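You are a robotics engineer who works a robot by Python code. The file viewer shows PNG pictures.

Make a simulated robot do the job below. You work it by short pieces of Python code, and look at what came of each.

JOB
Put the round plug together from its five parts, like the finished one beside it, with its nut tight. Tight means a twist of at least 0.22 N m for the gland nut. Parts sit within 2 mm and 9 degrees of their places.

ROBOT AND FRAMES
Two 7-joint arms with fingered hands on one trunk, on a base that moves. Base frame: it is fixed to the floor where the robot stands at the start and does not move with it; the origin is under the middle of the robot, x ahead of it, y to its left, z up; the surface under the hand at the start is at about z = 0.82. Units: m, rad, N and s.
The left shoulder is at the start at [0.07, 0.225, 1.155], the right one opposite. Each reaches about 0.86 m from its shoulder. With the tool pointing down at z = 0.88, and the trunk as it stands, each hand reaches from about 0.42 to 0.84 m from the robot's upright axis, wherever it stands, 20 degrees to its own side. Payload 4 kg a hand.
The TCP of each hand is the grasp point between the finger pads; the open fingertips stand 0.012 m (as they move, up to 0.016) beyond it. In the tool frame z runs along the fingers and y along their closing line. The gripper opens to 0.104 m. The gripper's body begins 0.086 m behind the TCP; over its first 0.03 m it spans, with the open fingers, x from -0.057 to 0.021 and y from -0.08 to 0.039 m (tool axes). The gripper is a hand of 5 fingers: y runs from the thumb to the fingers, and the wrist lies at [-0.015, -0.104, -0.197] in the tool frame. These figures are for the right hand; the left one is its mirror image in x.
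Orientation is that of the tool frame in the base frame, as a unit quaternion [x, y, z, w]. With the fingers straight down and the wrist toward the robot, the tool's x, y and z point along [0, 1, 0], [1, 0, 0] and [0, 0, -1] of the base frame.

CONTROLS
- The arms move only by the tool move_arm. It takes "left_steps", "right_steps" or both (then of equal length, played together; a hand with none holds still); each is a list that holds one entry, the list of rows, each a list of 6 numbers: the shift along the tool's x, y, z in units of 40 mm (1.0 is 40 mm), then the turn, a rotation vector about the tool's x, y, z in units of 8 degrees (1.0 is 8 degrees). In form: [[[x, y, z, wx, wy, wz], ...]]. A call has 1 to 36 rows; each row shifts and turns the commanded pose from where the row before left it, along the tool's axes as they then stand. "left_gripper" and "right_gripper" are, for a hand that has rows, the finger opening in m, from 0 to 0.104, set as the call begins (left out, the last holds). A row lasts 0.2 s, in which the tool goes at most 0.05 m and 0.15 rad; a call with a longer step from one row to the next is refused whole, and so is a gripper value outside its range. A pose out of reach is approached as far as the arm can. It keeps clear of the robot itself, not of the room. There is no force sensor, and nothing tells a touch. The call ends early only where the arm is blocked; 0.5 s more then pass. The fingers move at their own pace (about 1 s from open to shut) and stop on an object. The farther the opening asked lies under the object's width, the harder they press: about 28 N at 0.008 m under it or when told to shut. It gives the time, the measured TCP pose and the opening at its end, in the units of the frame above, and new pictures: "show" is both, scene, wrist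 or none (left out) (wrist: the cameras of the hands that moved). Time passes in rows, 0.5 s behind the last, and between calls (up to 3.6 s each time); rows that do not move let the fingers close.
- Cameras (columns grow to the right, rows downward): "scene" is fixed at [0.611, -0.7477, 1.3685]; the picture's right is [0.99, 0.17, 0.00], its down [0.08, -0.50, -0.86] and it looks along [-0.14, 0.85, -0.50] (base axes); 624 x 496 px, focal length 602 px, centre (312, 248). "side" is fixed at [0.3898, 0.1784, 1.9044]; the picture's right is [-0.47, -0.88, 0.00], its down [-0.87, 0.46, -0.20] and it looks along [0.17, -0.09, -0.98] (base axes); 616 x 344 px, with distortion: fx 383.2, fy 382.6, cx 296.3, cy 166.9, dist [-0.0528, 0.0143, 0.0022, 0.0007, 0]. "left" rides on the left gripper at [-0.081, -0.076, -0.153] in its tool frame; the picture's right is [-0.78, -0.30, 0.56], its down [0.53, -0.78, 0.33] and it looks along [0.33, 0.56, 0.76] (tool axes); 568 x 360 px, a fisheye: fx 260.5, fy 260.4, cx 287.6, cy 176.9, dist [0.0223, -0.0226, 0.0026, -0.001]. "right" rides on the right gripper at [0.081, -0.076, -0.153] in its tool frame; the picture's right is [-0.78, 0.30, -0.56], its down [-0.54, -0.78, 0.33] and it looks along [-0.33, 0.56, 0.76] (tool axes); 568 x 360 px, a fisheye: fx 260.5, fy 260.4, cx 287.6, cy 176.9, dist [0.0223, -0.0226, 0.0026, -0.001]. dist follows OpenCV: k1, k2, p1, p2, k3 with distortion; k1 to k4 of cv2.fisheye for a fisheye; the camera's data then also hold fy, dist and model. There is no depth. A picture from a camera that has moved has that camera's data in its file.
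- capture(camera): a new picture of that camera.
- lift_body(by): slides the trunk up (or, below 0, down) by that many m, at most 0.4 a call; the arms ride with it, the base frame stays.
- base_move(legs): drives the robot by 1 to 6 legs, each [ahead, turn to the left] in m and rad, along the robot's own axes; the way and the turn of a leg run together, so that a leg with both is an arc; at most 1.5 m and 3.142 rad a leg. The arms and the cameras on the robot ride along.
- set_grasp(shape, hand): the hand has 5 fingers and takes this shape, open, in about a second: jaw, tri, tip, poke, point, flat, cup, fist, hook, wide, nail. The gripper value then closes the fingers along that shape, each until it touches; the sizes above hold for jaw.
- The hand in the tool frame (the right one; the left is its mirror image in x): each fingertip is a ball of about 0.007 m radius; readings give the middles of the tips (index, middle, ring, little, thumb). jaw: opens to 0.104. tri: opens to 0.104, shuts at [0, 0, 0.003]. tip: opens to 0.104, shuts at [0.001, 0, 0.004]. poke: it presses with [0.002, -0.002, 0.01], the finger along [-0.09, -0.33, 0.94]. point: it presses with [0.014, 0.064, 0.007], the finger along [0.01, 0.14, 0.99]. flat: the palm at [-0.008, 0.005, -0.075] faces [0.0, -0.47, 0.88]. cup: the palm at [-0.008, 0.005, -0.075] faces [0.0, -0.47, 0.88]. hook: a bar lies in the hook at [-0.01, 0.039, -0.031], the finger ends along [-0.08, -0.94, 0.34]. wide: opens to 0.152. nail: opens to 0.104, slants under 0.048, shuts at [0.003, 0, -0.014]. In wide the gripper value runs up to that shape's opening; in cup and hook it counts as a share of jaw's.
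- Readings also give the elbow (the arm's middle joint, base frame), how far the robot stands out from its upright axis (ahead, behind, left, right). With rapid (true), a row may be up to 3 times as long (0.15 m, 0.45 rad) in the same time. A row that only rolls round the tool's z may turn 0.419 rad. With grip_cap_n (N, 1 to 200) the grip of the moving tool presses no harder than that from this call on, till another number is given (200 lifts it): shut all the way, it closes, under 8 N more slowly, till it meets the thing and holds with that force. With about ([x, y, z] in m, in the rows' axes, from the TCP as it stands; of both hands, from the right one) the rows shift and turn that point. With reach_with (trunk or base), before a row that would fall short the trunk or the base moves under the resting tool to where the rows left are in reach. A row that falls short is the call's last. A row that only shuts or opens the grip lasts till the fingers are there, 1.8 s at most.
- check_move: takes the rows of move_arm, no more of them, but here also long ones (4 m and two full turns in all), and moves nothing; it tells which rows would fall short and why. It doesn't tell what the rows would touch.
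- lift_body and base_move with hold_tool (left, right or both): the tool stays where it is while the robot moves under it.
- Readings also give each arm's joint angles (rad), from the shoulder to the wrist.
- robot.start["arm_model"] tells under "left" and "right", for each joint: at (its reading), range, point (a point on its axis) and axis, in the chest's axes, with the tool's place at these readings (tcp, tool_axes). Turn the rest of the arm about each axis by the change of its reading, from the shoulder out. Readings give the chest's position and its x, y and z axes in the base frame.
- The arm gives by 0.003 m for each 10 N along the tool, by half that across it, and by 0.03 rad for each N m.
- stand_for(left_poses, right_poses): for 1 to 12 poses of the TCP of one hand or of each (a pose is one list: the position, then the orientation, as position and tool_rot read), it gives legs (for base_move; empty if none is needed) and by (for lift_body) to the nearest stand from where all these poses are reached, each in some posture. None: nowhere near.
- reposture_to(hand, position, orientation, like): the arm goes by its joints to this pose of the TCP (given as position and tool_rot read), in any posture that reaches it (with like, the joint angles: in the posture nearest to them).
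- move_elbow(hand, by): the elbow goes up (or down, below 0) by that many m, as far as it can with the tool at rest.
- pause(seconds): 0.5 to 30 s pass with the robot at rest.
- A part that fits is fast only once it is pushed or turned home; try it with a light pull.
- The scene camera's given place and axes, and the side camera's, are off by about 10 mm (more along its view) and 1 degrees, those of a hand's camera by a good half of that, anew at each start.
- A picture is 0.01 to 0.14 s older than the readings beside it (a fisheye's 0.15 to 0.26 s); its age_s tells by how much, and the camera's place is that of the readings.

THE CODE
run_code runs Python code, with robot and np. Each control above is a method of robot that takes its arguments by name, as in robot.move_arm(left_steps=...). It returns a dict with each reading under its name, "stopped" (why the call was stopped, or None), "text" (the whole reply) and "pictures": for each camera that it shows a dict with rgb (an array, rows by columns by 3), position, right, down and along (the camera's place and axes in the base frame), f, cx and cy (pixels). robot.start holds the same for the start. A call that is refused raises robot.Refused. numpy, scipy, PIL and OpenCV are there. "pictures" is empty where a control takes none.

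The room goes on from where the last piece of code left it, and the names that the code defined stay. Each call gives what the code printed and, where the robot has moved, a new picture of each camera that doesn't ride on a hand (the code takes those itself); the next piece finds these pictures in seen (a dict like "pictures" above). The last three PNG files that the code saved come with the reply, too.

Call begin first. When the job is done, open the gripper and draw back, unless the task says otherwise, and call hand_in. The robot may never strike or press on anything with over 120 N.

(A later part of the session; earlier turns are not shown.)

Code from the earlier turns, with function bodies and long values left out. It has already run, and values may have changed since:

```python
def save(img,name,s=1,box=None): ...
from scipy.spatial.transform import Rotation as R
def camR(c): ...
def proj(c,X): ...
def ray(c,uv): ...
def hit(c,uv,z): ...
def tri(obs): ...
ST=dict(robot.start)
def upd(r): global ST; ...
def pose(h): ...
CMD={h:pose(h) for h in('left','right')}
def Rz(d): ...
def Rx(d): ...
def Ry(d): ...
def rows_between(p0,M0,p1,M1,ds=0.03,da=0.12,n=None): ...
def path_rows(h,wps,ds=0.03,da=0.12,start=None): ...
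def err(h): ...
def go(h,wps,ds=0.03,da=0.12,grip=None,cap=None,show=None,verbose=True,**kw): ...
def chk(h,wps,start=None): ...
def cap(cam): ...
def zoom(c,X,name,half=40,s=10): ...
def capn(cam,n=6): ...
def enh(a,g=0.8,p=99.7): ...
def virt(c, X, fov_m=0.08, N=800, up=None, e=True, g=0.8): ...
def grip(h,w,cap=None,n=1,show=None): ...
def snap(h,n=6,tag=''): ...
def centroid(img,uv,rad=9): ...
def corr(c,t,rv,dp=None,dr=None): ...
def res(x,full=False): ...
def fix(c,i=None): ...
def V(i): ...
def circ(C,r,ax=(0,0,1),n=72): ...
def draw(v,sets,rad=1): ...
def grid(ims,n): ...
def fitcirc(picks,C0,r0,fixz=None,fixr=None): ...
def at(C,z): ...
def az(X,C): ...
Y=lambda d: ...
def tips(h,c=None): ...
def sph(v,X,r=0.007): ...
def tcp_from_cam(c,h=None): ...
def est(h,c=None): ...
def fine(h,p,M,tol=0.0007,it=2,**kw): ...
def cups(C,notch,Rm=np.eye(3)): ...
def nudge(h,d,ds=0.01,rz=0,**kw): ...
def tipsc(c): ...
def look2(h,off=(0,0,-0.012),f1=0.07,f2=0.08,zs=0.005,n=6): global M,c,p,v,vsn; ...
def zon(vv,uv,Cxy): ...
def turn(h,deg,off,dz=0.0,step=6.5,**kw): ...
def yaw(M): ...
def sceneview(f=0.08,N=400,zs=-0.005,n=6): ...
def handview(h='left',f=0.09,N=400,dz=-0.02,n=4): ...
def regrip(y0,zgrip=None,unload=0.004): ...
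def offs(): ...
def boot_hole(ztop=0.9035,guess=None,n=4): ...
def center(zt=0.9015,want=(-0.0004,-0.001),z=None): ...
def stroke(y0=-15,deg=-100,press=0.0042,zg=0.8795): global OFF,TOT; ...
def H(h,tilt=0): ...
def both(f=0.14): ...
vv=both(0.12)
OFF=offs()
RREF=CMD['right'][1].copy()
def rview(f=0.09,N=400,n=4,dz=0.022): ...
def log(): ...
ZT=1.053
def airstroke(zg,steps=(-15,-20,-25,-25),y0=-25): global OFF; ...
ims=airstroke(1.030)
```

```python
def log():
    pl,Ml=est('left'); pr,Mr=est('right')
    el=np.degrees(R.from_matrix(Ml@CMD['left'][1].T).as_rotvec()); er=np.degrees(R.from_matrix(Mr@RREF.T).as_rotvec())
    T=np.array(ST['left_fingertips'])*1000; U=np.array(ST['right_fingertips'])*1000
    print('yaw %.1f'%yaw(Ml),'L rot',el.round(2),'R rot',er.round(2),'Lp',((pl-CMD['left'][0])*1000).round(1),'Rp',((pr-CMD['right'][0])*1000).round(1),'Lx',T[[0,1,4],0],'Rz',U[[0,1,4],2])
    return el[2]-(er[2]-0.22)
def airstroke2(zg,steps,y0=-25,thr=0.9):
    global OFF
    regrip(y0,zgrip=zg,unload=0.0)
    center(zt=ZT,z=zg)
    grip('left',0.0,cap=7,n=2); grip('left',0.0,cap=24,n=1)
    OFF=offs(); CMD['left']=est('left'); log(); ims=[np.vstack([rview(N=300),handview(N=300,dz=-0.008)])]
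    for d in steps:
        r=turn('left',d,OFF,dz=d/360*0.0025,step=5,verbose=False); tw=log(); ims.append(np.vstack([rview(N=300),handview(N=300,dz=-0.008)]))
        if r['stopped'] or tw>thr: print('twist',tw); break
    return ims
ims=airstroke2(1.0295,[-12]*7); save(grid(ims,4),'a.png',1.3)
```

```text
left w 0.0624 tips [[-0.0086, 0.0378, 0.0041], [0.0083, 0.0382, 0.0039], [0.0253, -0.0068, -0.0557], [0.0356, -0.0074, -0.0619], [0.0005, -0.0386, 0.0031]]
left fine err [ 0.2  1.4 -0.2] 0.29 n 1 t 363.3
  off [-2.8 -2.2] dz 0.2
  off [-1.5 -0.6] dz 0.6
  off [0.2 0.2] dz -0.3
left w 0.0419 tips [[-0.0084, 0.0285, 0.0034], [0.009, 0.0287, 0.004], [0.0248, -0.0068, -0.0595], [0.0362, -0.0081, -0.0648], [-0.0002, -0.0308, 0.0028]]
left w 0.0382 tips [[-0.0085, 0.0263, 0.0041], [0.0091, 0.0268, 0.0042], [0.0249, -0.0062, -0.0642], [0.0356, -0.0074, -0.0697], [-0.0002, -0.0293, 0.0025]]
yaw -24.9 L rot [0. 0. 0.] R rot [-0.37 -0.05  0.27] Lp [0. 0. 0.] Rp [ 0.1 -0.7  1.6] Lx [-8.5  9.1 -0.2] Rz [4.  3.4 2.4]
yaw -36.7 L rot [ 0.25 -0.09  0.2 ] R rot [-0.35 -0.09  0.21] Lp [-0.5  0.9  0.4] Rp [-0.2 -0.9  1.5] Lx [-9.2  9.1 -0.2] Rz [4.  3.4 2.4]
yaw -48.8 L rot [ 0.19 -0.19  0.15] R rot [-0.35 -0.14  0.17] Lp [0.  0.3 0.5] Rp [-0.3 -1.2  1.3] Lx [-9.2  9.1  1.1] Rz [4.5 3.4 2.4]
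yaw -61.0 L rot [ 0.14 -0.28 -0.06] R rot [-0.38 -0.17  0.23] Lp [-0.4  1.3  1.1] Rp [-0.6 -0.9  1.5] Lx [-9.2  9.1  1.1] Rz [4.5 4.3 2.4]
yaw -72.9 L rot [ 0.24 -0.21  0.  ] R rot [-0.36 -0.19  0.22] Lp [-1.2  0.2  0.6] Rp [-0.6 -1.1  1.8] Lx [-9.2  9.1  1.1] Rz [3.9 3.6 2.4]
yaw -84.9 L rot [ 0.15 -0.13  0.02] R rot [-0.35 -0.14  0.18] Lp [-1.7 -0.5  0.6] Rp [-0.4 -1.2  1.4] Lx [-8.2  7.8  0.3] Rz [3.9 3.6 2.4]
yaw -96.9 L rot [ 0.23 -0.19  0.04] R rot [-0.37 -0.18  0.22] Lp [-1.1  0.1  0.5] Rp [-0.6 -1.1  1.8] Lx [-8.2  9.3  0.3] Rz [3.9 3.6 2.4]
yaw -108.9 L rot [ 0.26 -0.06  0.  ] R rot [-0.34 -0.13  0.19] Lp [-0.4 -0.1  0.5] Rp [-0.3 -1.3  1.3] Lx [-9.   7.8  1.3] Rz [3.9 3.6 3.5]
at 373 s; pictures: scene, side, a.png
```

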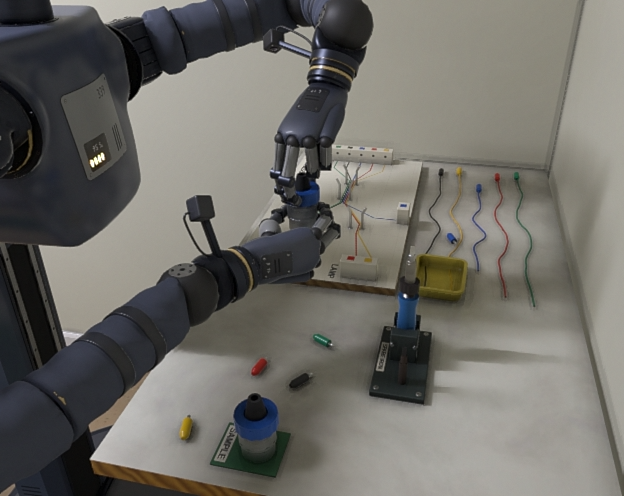

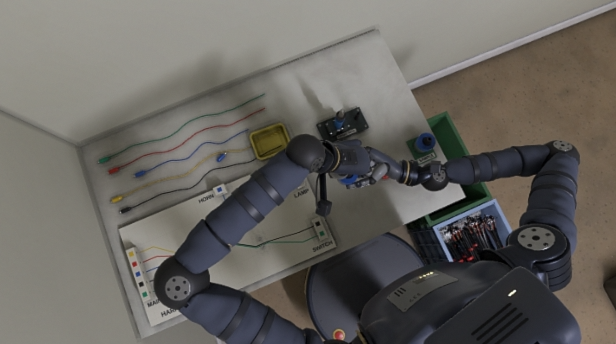

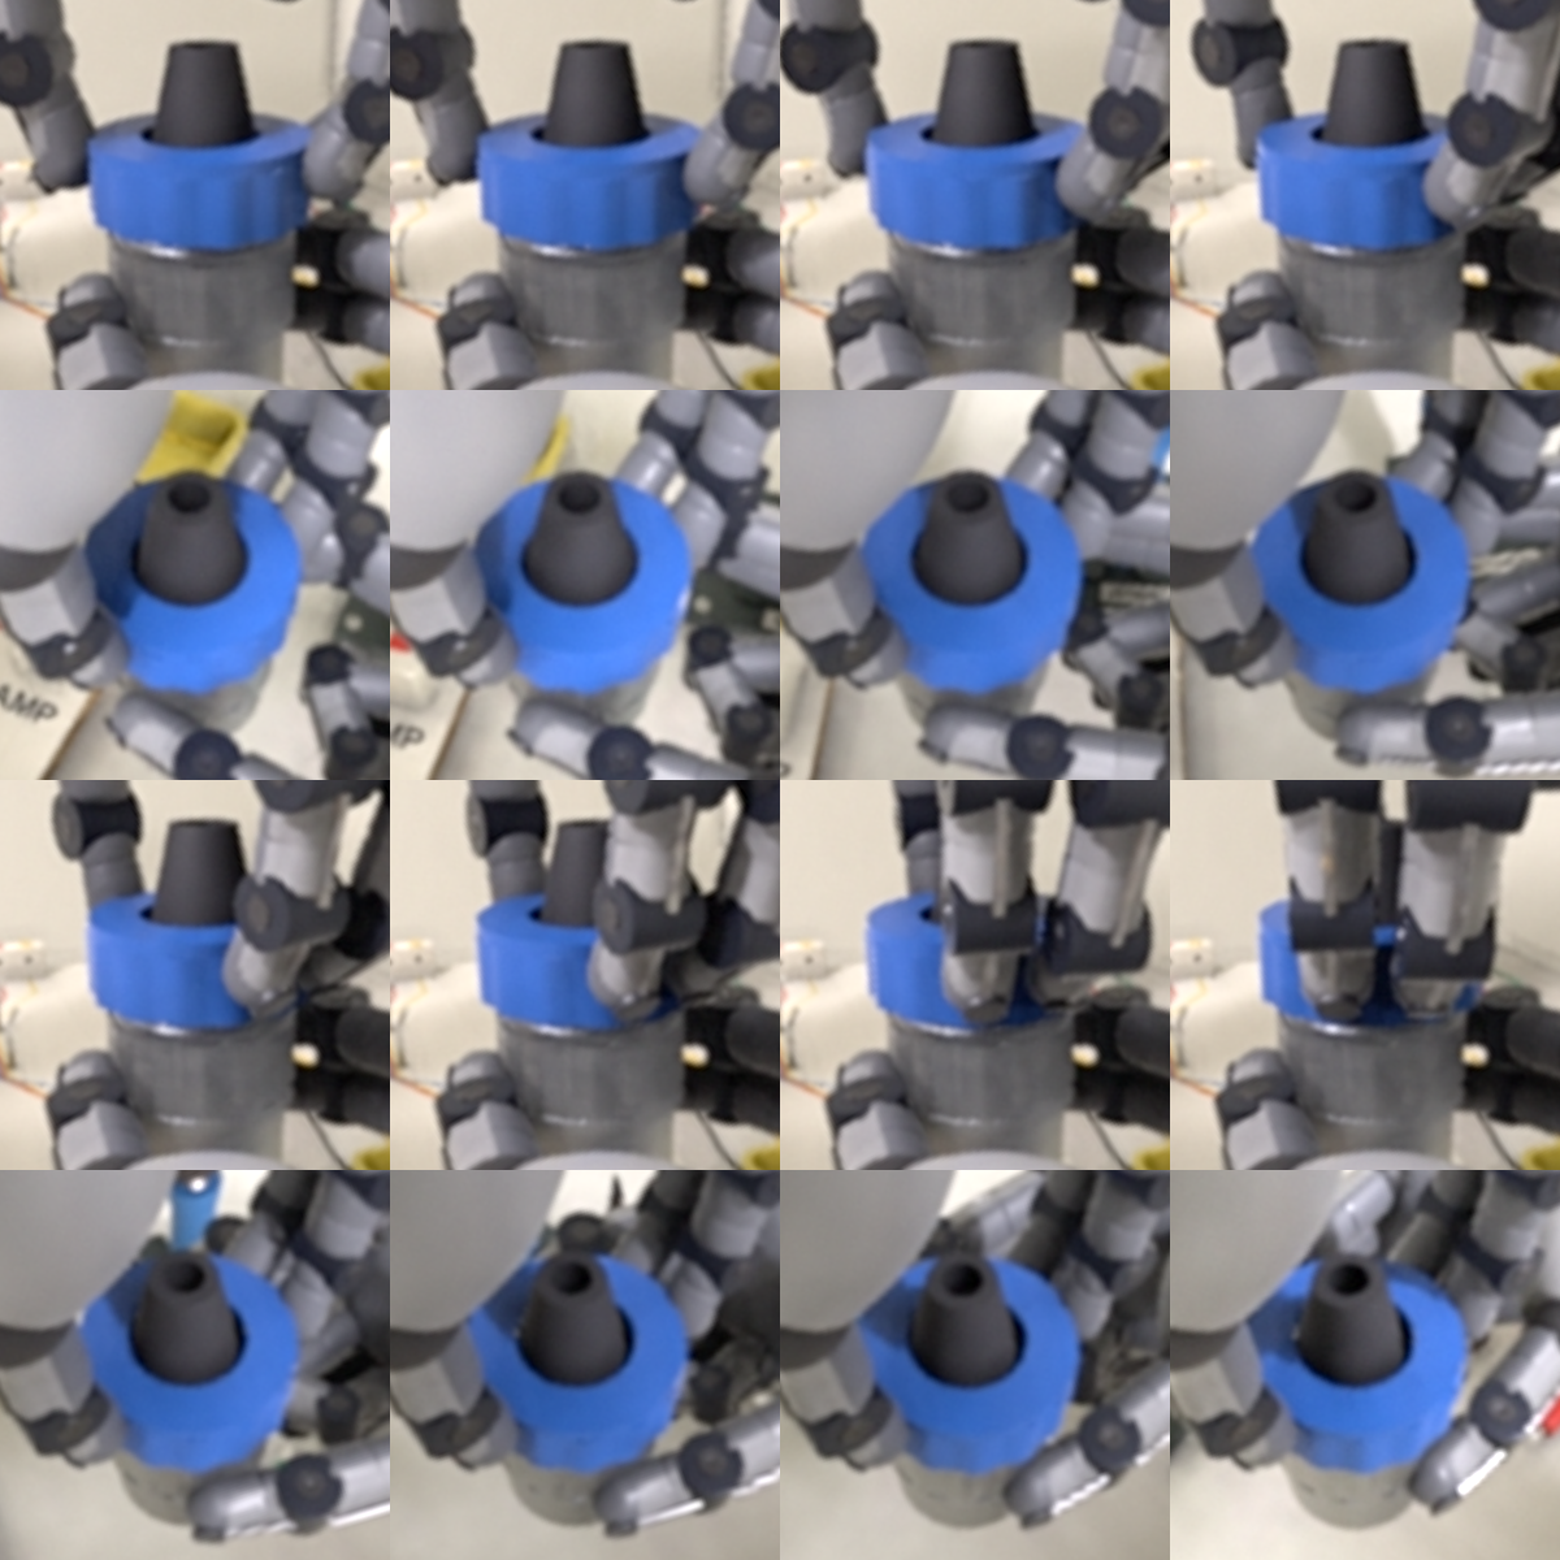

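```python
ims=airstroke2(1.029,[-12]*7); save(grid(ims,4),'a.png',1.3)
```

```text
left w 0.0626 tips [[-0.0091, 0.0377, 0.0043], [0.0074, 0.0379, 0.0038], [0.025, -0.0054, -0.0569], [0.0354, -0.0078, -0.0625], [0.0001, -0.0399, 0.003]]
left fine err [-1.5 -0.7 -0.6] 0.18 n 1 t 379.2
  off [2.4 1.5] dz 0.6
  off [0.4 0.5] dz 0.5
  off [-1.7 -1.9] dz 0.4
left w 0.0423 tips [[-0.0084, 0.0278, 0.0047], [0.0076, 0.0253, 0.0036], [0.0246, -0.0071, -0.0588], [0.0351, -0.0077, -0.0654], [0.001, -0.031, 0.0025]]
left w 0.0371 tips [[-0.0092, 0.0272, 0.0043], [0.0078, 0.0244, 0.0037], [0.025, -0.0065, -0.0638], [0.036, -0.0068, -0.0689], [0.0001, -0.0298, 0.0031]]
yaw -24.9 L rot [0. 0. 0.] R rot [-0.34 -0.04  0.34] Lp [0. 0. 0.] Rp [ 0.2 -0.5  0.9] Lx [-9.2  7.8  0.1] Rz [3.9 3.6 3.2]
yaw -36.9 L rot [-0.26 -0.08  0.06] R rot [-0.32 -0.05  0.2 ] Lp [ 0.6  1.  -0.2] Rp [ 0.4 -0.1  1.1] Lx [-9.1  7.8 -0.9] Rz [3.9 3.6 3.3]
yaw -48.7 L rot [-0.15 -0.01  0.26] R rot [-0.34 -0.03  0.24] Lp [-0.2 -0.7 -0.6] Rp [ 0.  -0.2  1.1] Lx [-9.1  7.8  0.3] Rz [3.9 3.6 3.3]
yaw -60.6 L rot [-0.17  0.24  0.33] R rot [-0.35 -0.1   0.22] Lp [ 1.1 -0.9  0.1] Rp [-0.3 -0.1  1.2] Lx [-9.1  7.8  0.3] Rz [3.9 3.6 3.3]
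yaw -72.8 L rot [-0.42 -0.15  0.11] R rot [-0.36 -0.19  0.22] Lp [-0.6 -0.5  0.4] Rp [-0.1  0.4  0.6] Lx [-9.1  9.1  0.3] Rz [3.9 3.6 3.3]
yaw -84.9 L rot [-0.3   0.26  0.06] R rot [-0.37 -0.19  0.21] Lp [ 0.5 -1.5 -0.5] Rp [-0.   0.4  0.2] Lx [-9.1  9.1 -0.7] Rz [3.9 3.6 2.9]
yaw -96.8 L rot [-0.47  0.1   0.13] R rot [-0.35 -0.15  0.25] Lp [-0.3 -1.8 -0.8] Rp [0.5 0.6 0.4] Lx [-9.1  9.1  0.4] Rz [3.9 3.6 2.9]
yaw -108.9 L rot [-0.57  0.33  0.01] R rot [-0.34 -0.16  0.24] Lp [-0.2 -1.2 -0.2] Rp [0.9 0.7 0.8] Lx [-9.1  9.1  0.4] Rz [3.9 3.6 3.6]
at 390 s; pictures: scene, side, a.png
```

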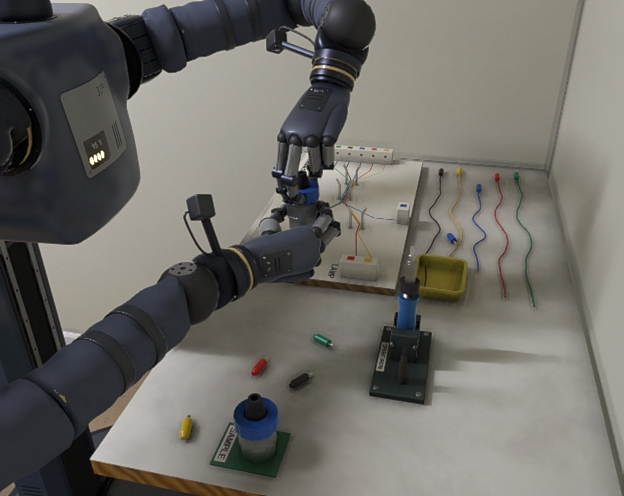

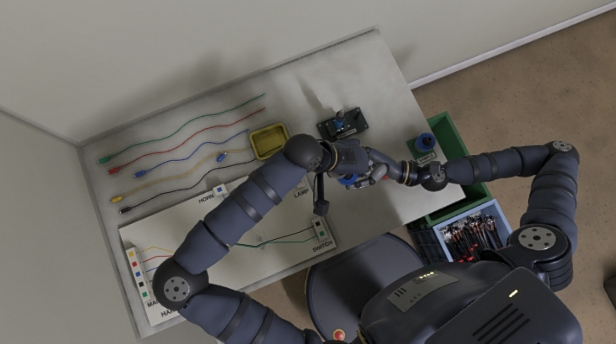

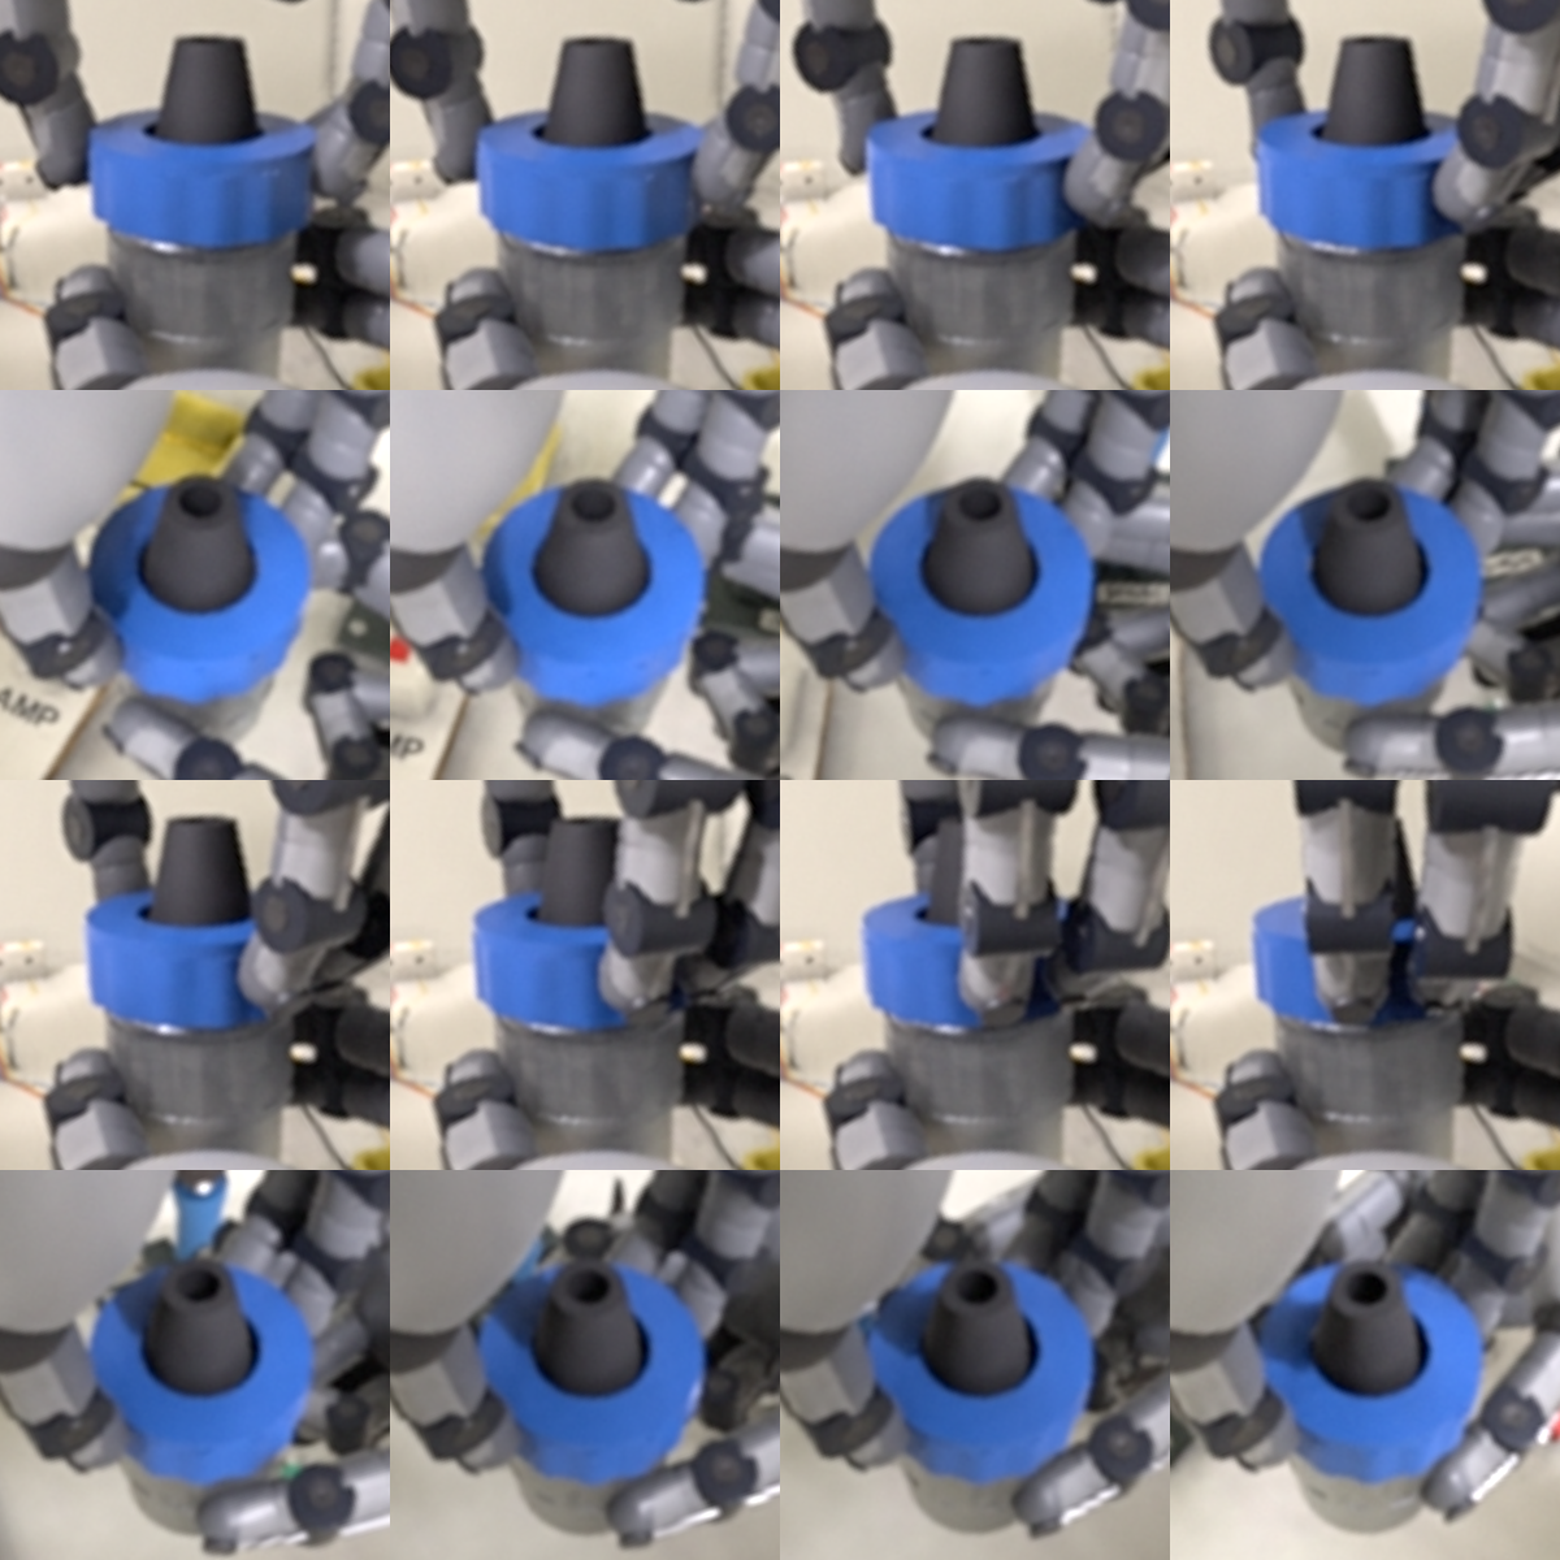

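```python
def protr(n=10):
    cr=capn('right',n); cr['hand']='right'; p,M=tcp_from_cam(cr); v=virt(fix(cr),p+M@np.array([0.034,0,0.001]),0.06,600,up=M[:,0],e=False); a=v['rgb']
    dark=a[40:140].mean(2)<50; cols=np.where(dark.mean(0)>0.3)[0]; cols=cols[(cols>180)&(cols<450)]; cx=int(cols.mean())
    s=a[:,cx-25:cx+25].mean(1); g=s.mean(1); b=s[:,2]-s[:,0]
    def cross(y,lo,hi,up):
        seg=y[lo:hi]; m=(np.median(seg[:8])+np.median(seg[-8:]))/2; k=np.argmax(seg>m) if up else np.argmax(seg<m); return lo+k-1+(m-seg[k-1])/(seg[k]-seg[k-1])
    t0=np.argmax(g<60); top=cross(g,max(t0-25,0),t0+25,False); b0=t0+np.argmax(b[t0:]>25); hole=cross(b,b0-22,b0+22,True)
    print('boot top %.1f hole edge %.1f  -> %.2f'%(top,hole,(hole-top)/10)); return enh(a)
def airstroke3(zg,steps,y0=-25,thr=0.9):
    global OFF
    regrip(y0,zgrip=zg,unload=0.0)
    center(zt=ZT,z=zg); im0=protr()
    grip('left',0.0,cap=7,n=2); grip('left',0.0,cap=24,n=1)
    OFF=offs(); CMD['left']=est('left'); log(); ims=[np.vstack([rview(N=300),handview(N=300,dz=-0.008)])]
    for d in steps:
        r=turn('left',d,OFF,dz=d/360*0.002,step=5,verbose=False); tw=log(); ims.append(np.vstack([rview(N=300),handview(N=300,dz=-0.008)]))
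        if r['stopped'] or tw>thr: print('twist',tw); break
    return ims,im0
ims,im0=airstroke3(1.029,[-12]*7); save(grid(ims,4),'a.png',1.3); save(im0,'b.png')
```

```text
left w 0.0629 tips [[-0.0088, 0.0381, 0.0038], [0.0093, 0.0382, 0.0041], [0.0254, -0.0066, -0.0549], [0.0364, -0.009, -0.0618], [0.001, -0.0392, 0.0029]]
left fine err [ 1.2 -1.7 -0.7] 0.39 n 1 t 396.5
  off [-2.2 -4. ] dz 0.7
  off [-0.1 -0.8] dz -1.3
  off [-0.6 -1.5] dz -0.0
boot top 64.2 hole edge 314.0  -> 24.99
left w 0.0429 tips [[-0.0091, 0.0282, 0.0041], [0.0097, 0.0277, 0.0039], [0.0254, -0.0064, -0.0587], [0.0357, -0.0078, -0.0649], [-0.0001, -0.0305, 0.0023]]
left w 0.0377 tips [[-0.0094, 0.027, 0.0043], [0.01, 0.0262, 0.0041], [0.0255, -0.0058, -0.0637], [0.0372, -0.0067, -0.0688], [-0.0003, -0.0304, 0.0029]]
yaw -25.3 L rot [0. 0. 0.] R rot [-0.36 -0.07  0.24] Lp [0. 0. 0.] Rp [ 1.  -0.2 -0.5] Lx [-9.4 10.  -0.3] Rz [4.6 2.2 3. ]
yaw -36.9 L rot [-0.13 -0.2   0.37] R rot [-0.32 -0.13  0.17] Lp [-0.2  0.3  0.4] Rp [ 1.  -0.4 -0.3] Lx [-9.4  8.9  0.3] Rz [4.5 2.2 2.7]
yaw -48.8 L rot [-0.   -0.17  0.53] R rot [-0.33 -0.12  0.17] Lp [-0.1  0.3  0.6] Rp [ 1.1 -0.1 -0.2] Lx [-9.4  8.9  0.3] Rz [4.7 2.2 2.7]
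yaw -60.9 L rot [0.04 0.21 0.35] R rot [-0.33 -0.11  0.16] Lp [ 0.6  0.6 -0.9] Rp [ 1.3 -0.5 -0.2] Lx [-9.4  8.9  0.3] Rz [4.7 2.2 2.7]
yaw -73.3 L rot [-0.05 -0.03 -0.02] R rot [-0.34 -0.12  0.17] Lp [ 0.1 -0.5  0. ] Rp [ 1.  -0.3 -0.3] Lx [-9.4  8.9  1.3] Rz [4.7 2.2 2.7]
yaw -85.2 L rot [-0.23 -0.08  0.07] R rot [-0.34 -0.12  0.16] Lp [-0.4 -0.2  0.3] Rp [ 1.1 -0.3 -0.2] Lx [-9.4  8.9  1.3] Rz [4.7 2.2 2.7]
yaw -97.0 L rot [-0.09  0.17  0.28] R rot [-0.38 -0.18  0.2 ] Lp [0.4 0.2 0.2] Rp [ 1.1 -0.8 -0.1] Lx [-9.4  8.9  0.1] Rz [4.7 2.2 2.7]
yaw -109.0 L rot [-0.07  0.19  0.29] R rot [-0.37 -0.19  0.21] Lp [0.2 1.3 0.7] Rp [ 1.1 -0.6  0.1] Lx [-9.4  8.9  0.1] Rz [4.7 2.2 2.7]
at 407 s; pictures: scene, side, a.png, b.png
```

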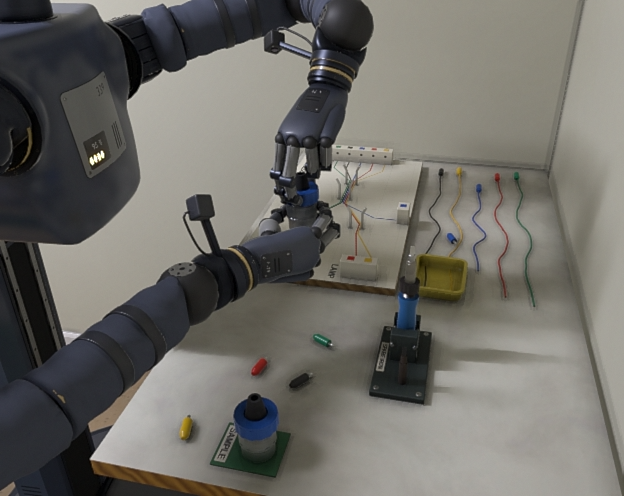

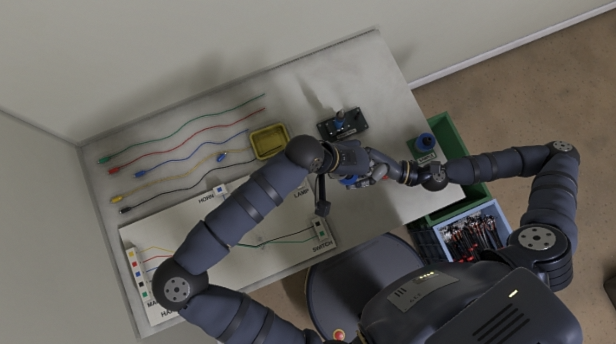

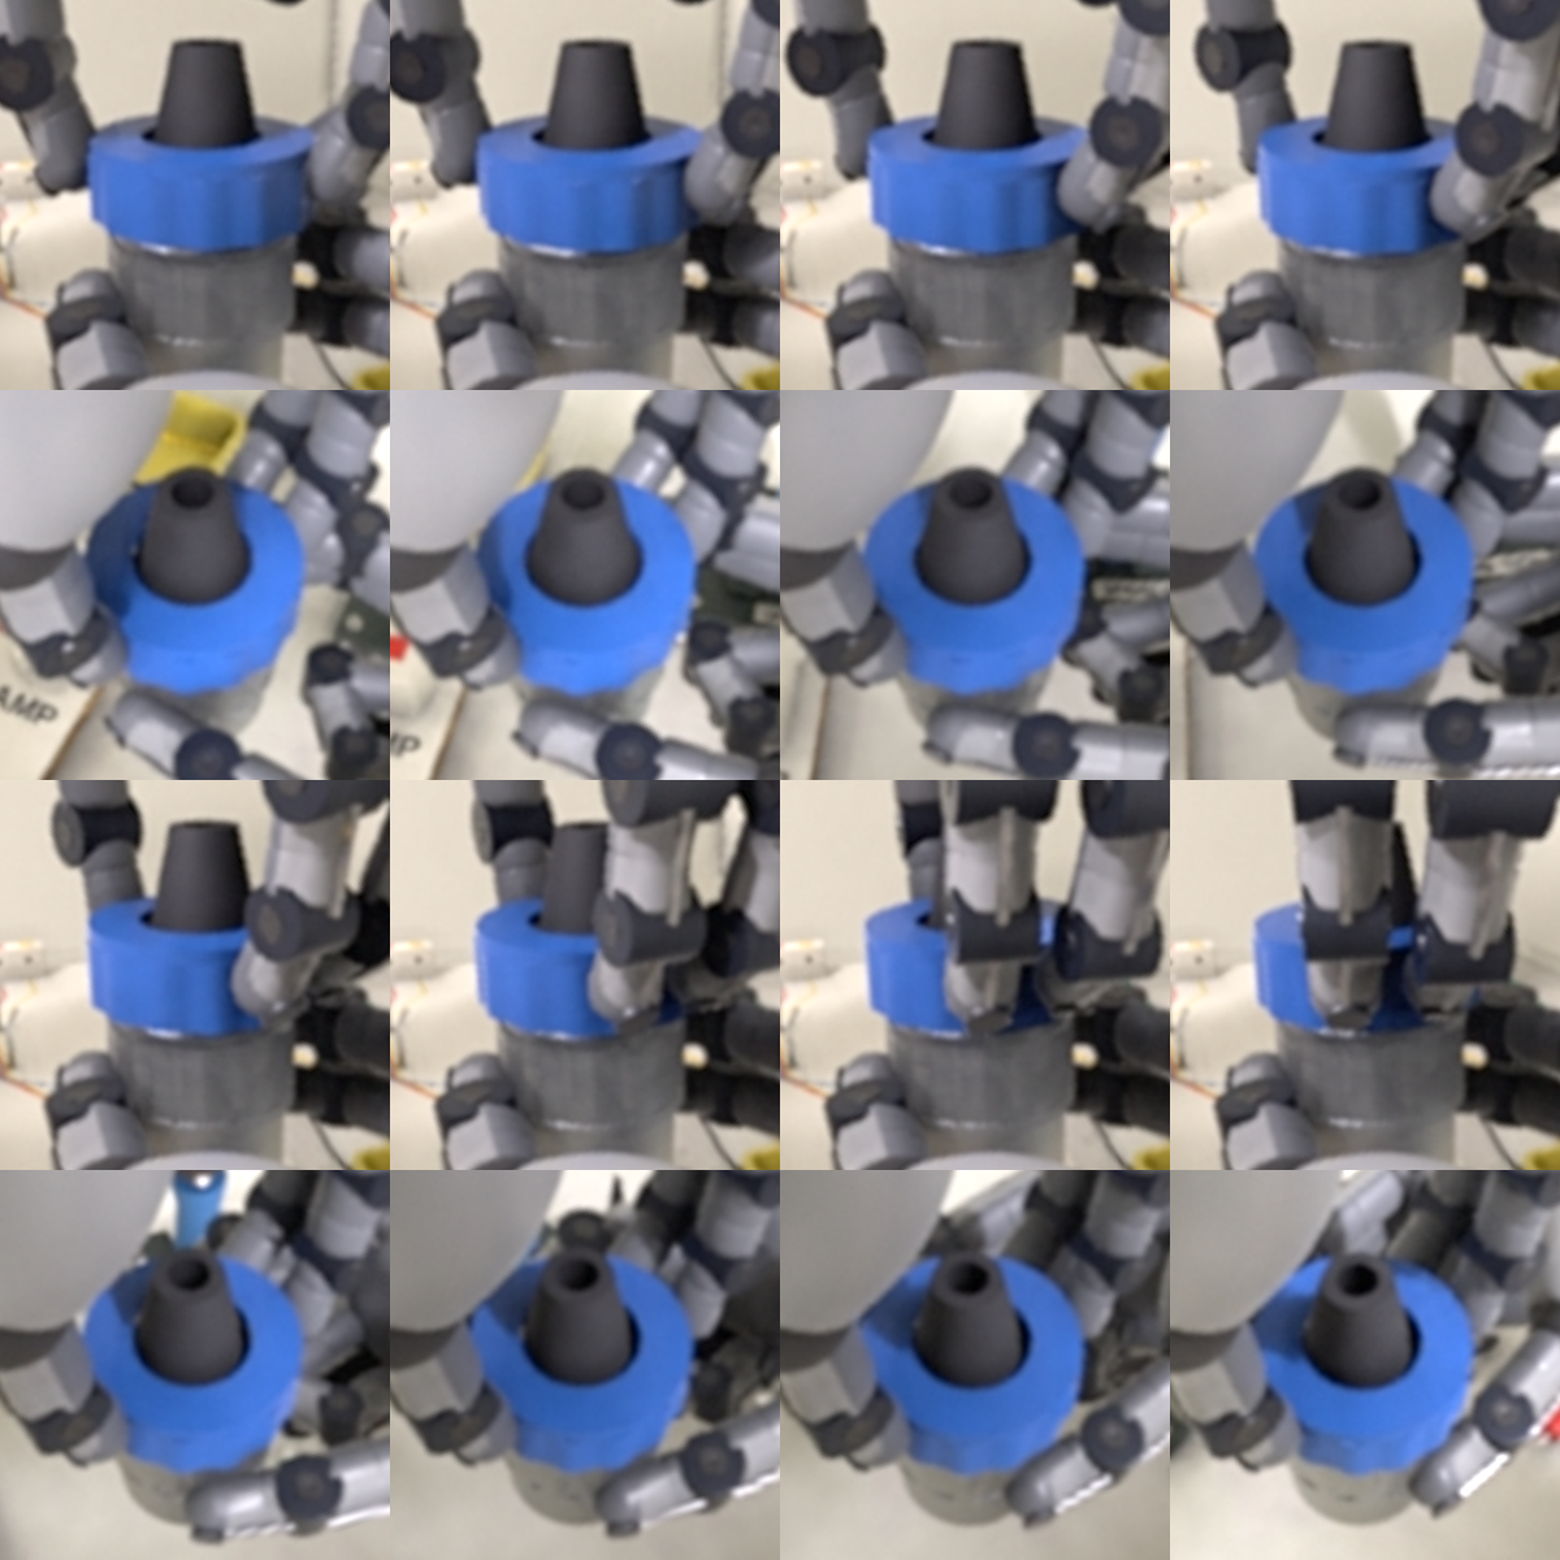

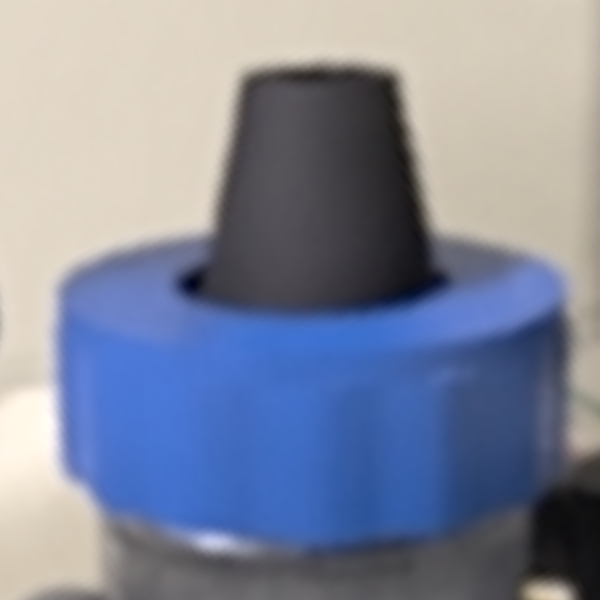

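```python
ims,im0=airstroke3(1.0285,[-12]*7); save(grid(ims,4),'a.png',1.3)
```

```text
left w 0.0632 tips [[-0.0089, 0.0382, 0.0043], [0.0086, 0.0383, 0.0043], [0.0244, -0.0073, -0.0575], [0.0372, -0.008, -0.0622], [-0.0007, -0.0386, 0.0022]]
left fine err [-0.8  0.4 -0.7] 0.2 n 0 t 411.8
  off [-3.  1.] dz 0.7
  off [0.2 0.8] dz -0.1
  off [ 0.2 -0.3] dz 0.3
boot top 66.5 hole edge 323.6  -> 25.72
left w 0.0425 tips [[-0.0097, 0.0269, 0.0046], [0.0092, 0.0271, 0.0039], [0.0253, -0.0068, -0.0577], [0.0372, -0.0079, -0.0646], [-0.0004, -0.0324, 0.0032]]
left w 0.0378 tips [[-0.0098, 0.0248, 0.0039], [0.01, 0.0264, 0.0037], [0.0252, -0.0062, -0.0646], [0.0359, -0.0072, -0.0699], [-0.0004, -0.0311, 0.0037]]
yaw -25.2 L rot [0. 0. 0.] R rot [-0.32 -0.09  0.29] Lp [0. 0. 0.] Rp [-0.1 -0.4 -0.5] Lx [-9.8 10.  -0.4] Rz [3.9 3.1 3.2]
yaw -36.7 L rot [0.06 0.09 0.46] R rot [-0.31 -0.1   0.25] Lp [0.4 0.1 0.8] Rp [-0.  -0.5 -0.2] Lx [-8.9  9.  -1.3] Rz [3.9 3.1 3.2]
yaw -48.8 L rot [-0.11  0.09  0.36] R rot [-0.3  -0.12  0.19] Lp [ 1.9 -0.7  0. ] Rp [ 0.4 -0.9 -0.6] Lx [-9.4  9.   0.3] Rz [3.9 3.  3.2]
yaw -61.2 L rot [ 0.11  0.21 -0.  ] R rot [-0.34 -0.08  0.17] Lp [ 1.5 -0.6  1. ] Rp [ 1.1 -1.9  1.3] Lx [-9.3  8.9 -0.1] Rz [3.9 3.  3.2]
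yaw -73.0 L rot [0.01 0.28 0.14] R rot [-0.34 -0.08  0.19] Lp [ 0.6 -1.1  1.2] Rp [-0.  -1.1  0.5] Lx [-9.3 10.3 -0.1] Rz [3.9 3.  3.2]
yaw -84.9 L rot [0.15 0.22 0.3 ] R rot [-0.35 -0.06  0.24] Lp [1.1 0.3 0.2] Rp [-0.3 -1.1  0.3] Lx [-9.3  9.1 -0.1] Rz [3.9 3.  3.2]
yaw -97.0 L rot [-0.16  0.43  0.14] R rot [-0.33 -0.09  0.19] Lp [ 0.6  0.1 -0.1] Rp [-0.3 -1.6  0.5] Lx [-9.3  9.1 -0.1] Rz [3.9 3.  2.8]
yaw -108.9 L rot [-0.21 -0.03  0.28] R rot [-0.33 -0.13  0.21] Lp [ 1.2 -0.1  1.4] Rp [ 0.1 -1.8  0.8] Lx [-9.3  9.1 -0.1] Rz [3.9 3.  2.8]
at 422 s; pictures: scene, side, a.png
```

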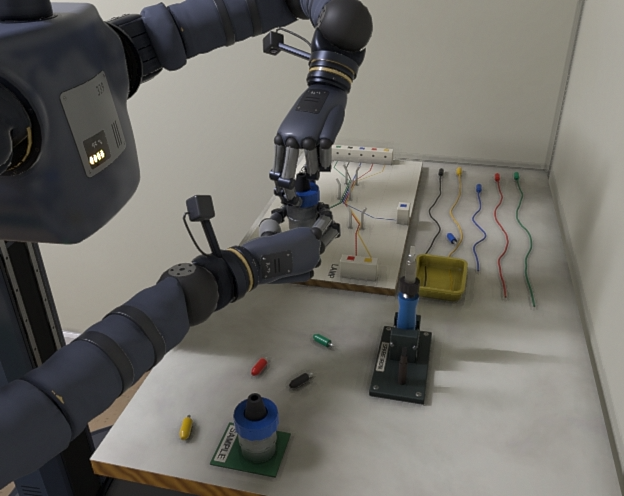

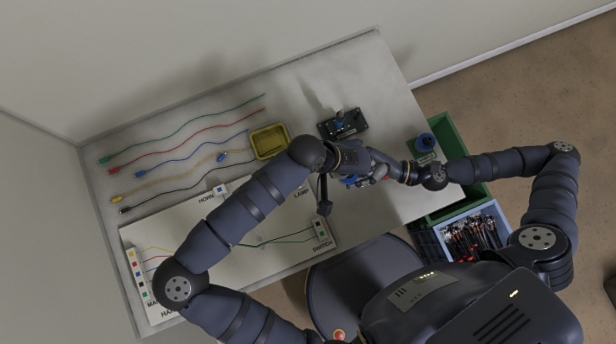

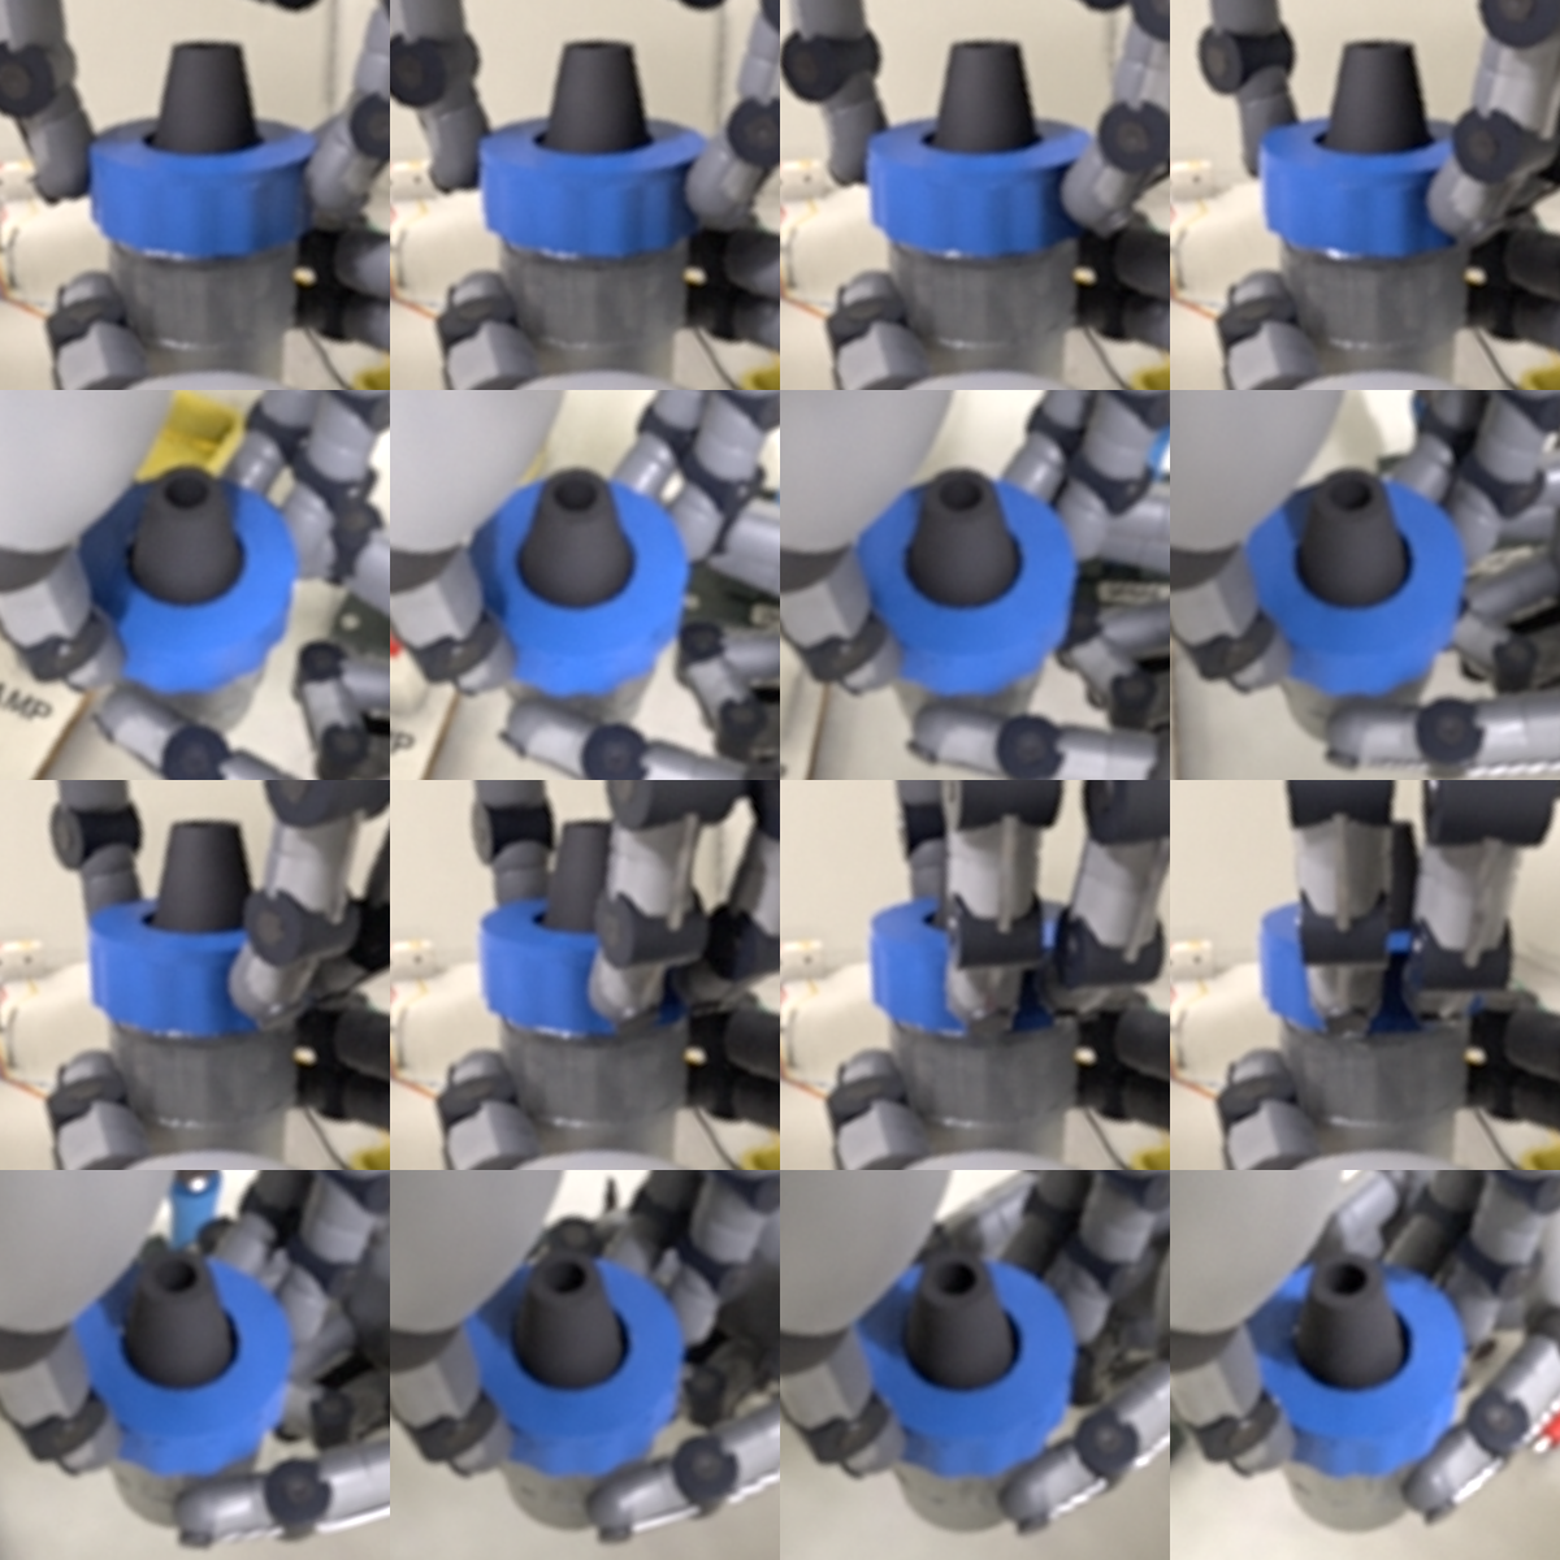

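```python
ims,im0=airstroke3(1.029,[-12]*7); save(grid(ims,4),'a.png',1.3)
```

```text
left w 0.063 tips [[-0.008, 0.0382, 0.004], [0.0085, 0.0386, 0.0037], [0.0256, -0.0074, -0.0545], [0.0356, -0.0078, -0.0628], [-0.0006, -0.0389, 0.0025]]
left fine err [0.1 1.1 0.4] 0.51 n 1 t 428.4
  off [-0.4 -1.3] dz -0.4
boot top 69.8 hole edge 330.3  -> 26.05
left w 0.0413 tips [[-0.0091, 0.0271, 0.0039], [0.0089, 0.0266, 0.0034], [0.0255, -0.0065, -0.0574], [0.0363, -0.0082, -0.0641], [0.0005, -0.0318, 0.0027]]
left w 0.0374 tips [[-0.0089, 0.0255, 0.0034], [0.008, 0.026, 0.0042], [0.0258, -0.0059, -0.064], [0.0361, -0.0072, -0.0691], [-0.0006, -0.0309, 0.003]]
yaw -25.2 L rot [0. 0. 0.] R rot [-0.33 -0.02  0.35] Lp [0. 0. 0.] Rp [ 0.2 -0.6 -0.1] Lx [-8.9  8.  -0.6] Rz [4.1 3.  3.6]
yaw -36.8 L rot [ 0.12 -0.28  0.43] R rot [-0.3  -0.08  0.21] Lp [-0.5  0.2  0.1] Rp [ 0.3 -0.6 -0.2] Lx [-9.   9.9 -0.6] Rz [4.1 3.  3.6]
yaw -48.8 L rot [ 0.21 -0.44  0.39] R rot [-0.32 -0.06  0.25] Lp [-0.4  1.2 -0.5] Rp [ 0.2 -0.4 -0.2] Lx [-9.   9.9 -0.6] Rz [4.1 3.  3.6]
yaw -60.9 L rot [ 0.1  -0.26  0.32] R rot [-0.31 -0.1   0.19] Lp [0.1 1.5 0.3] Rp [ 0.4 -0.5 -0.2] Lx [-7.8  9.9 -0.6] Rz [4.1 3.  3.6]
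yaw -72.9 L rot [ 0.1  -0.44  0.32] R rot [-0.31 -0.1   0.19] Lp [-0.7  1.3  0.6] Rp [ 0.5 -0.4 -0.4] Lx [-8.4  9.9  1.2] Rz [4.4 2.8 3. ]
yaw -85.1 L rot [-0.17 -0.19  0.05] R rot [-0.31 -0.12  0.2 ] Lp [-0.7  1.5  0.2] Rp [ 0.5 -0.4  0.1] Lx [-8.7  9.9  1.2] Rz [4.4 2.8 3. ]
yaw -96.7 L rot [ 0.19 -0.25  0.52] R rot [-0.3  -0.14  0.21] Lp [-0.3  0.5 -0.1] Rp [ 0.3 -0.4  0.1] Lx [-7.8  8.2  0.5] Rz [4.4 2.8 3. ]
yaw -109.0 L rot [ 0.04 -0.26  0.17] R rot [-0.32 -0.3   0.31] Lp [-0.5  1.7  1.2] Rp [ 0.1 -0.4  0.6] Lx [-7.8  8.2 -0.3] Rz [4.4 2.8 3. ]
at 438 s; pictures: scene, side, a.png
```

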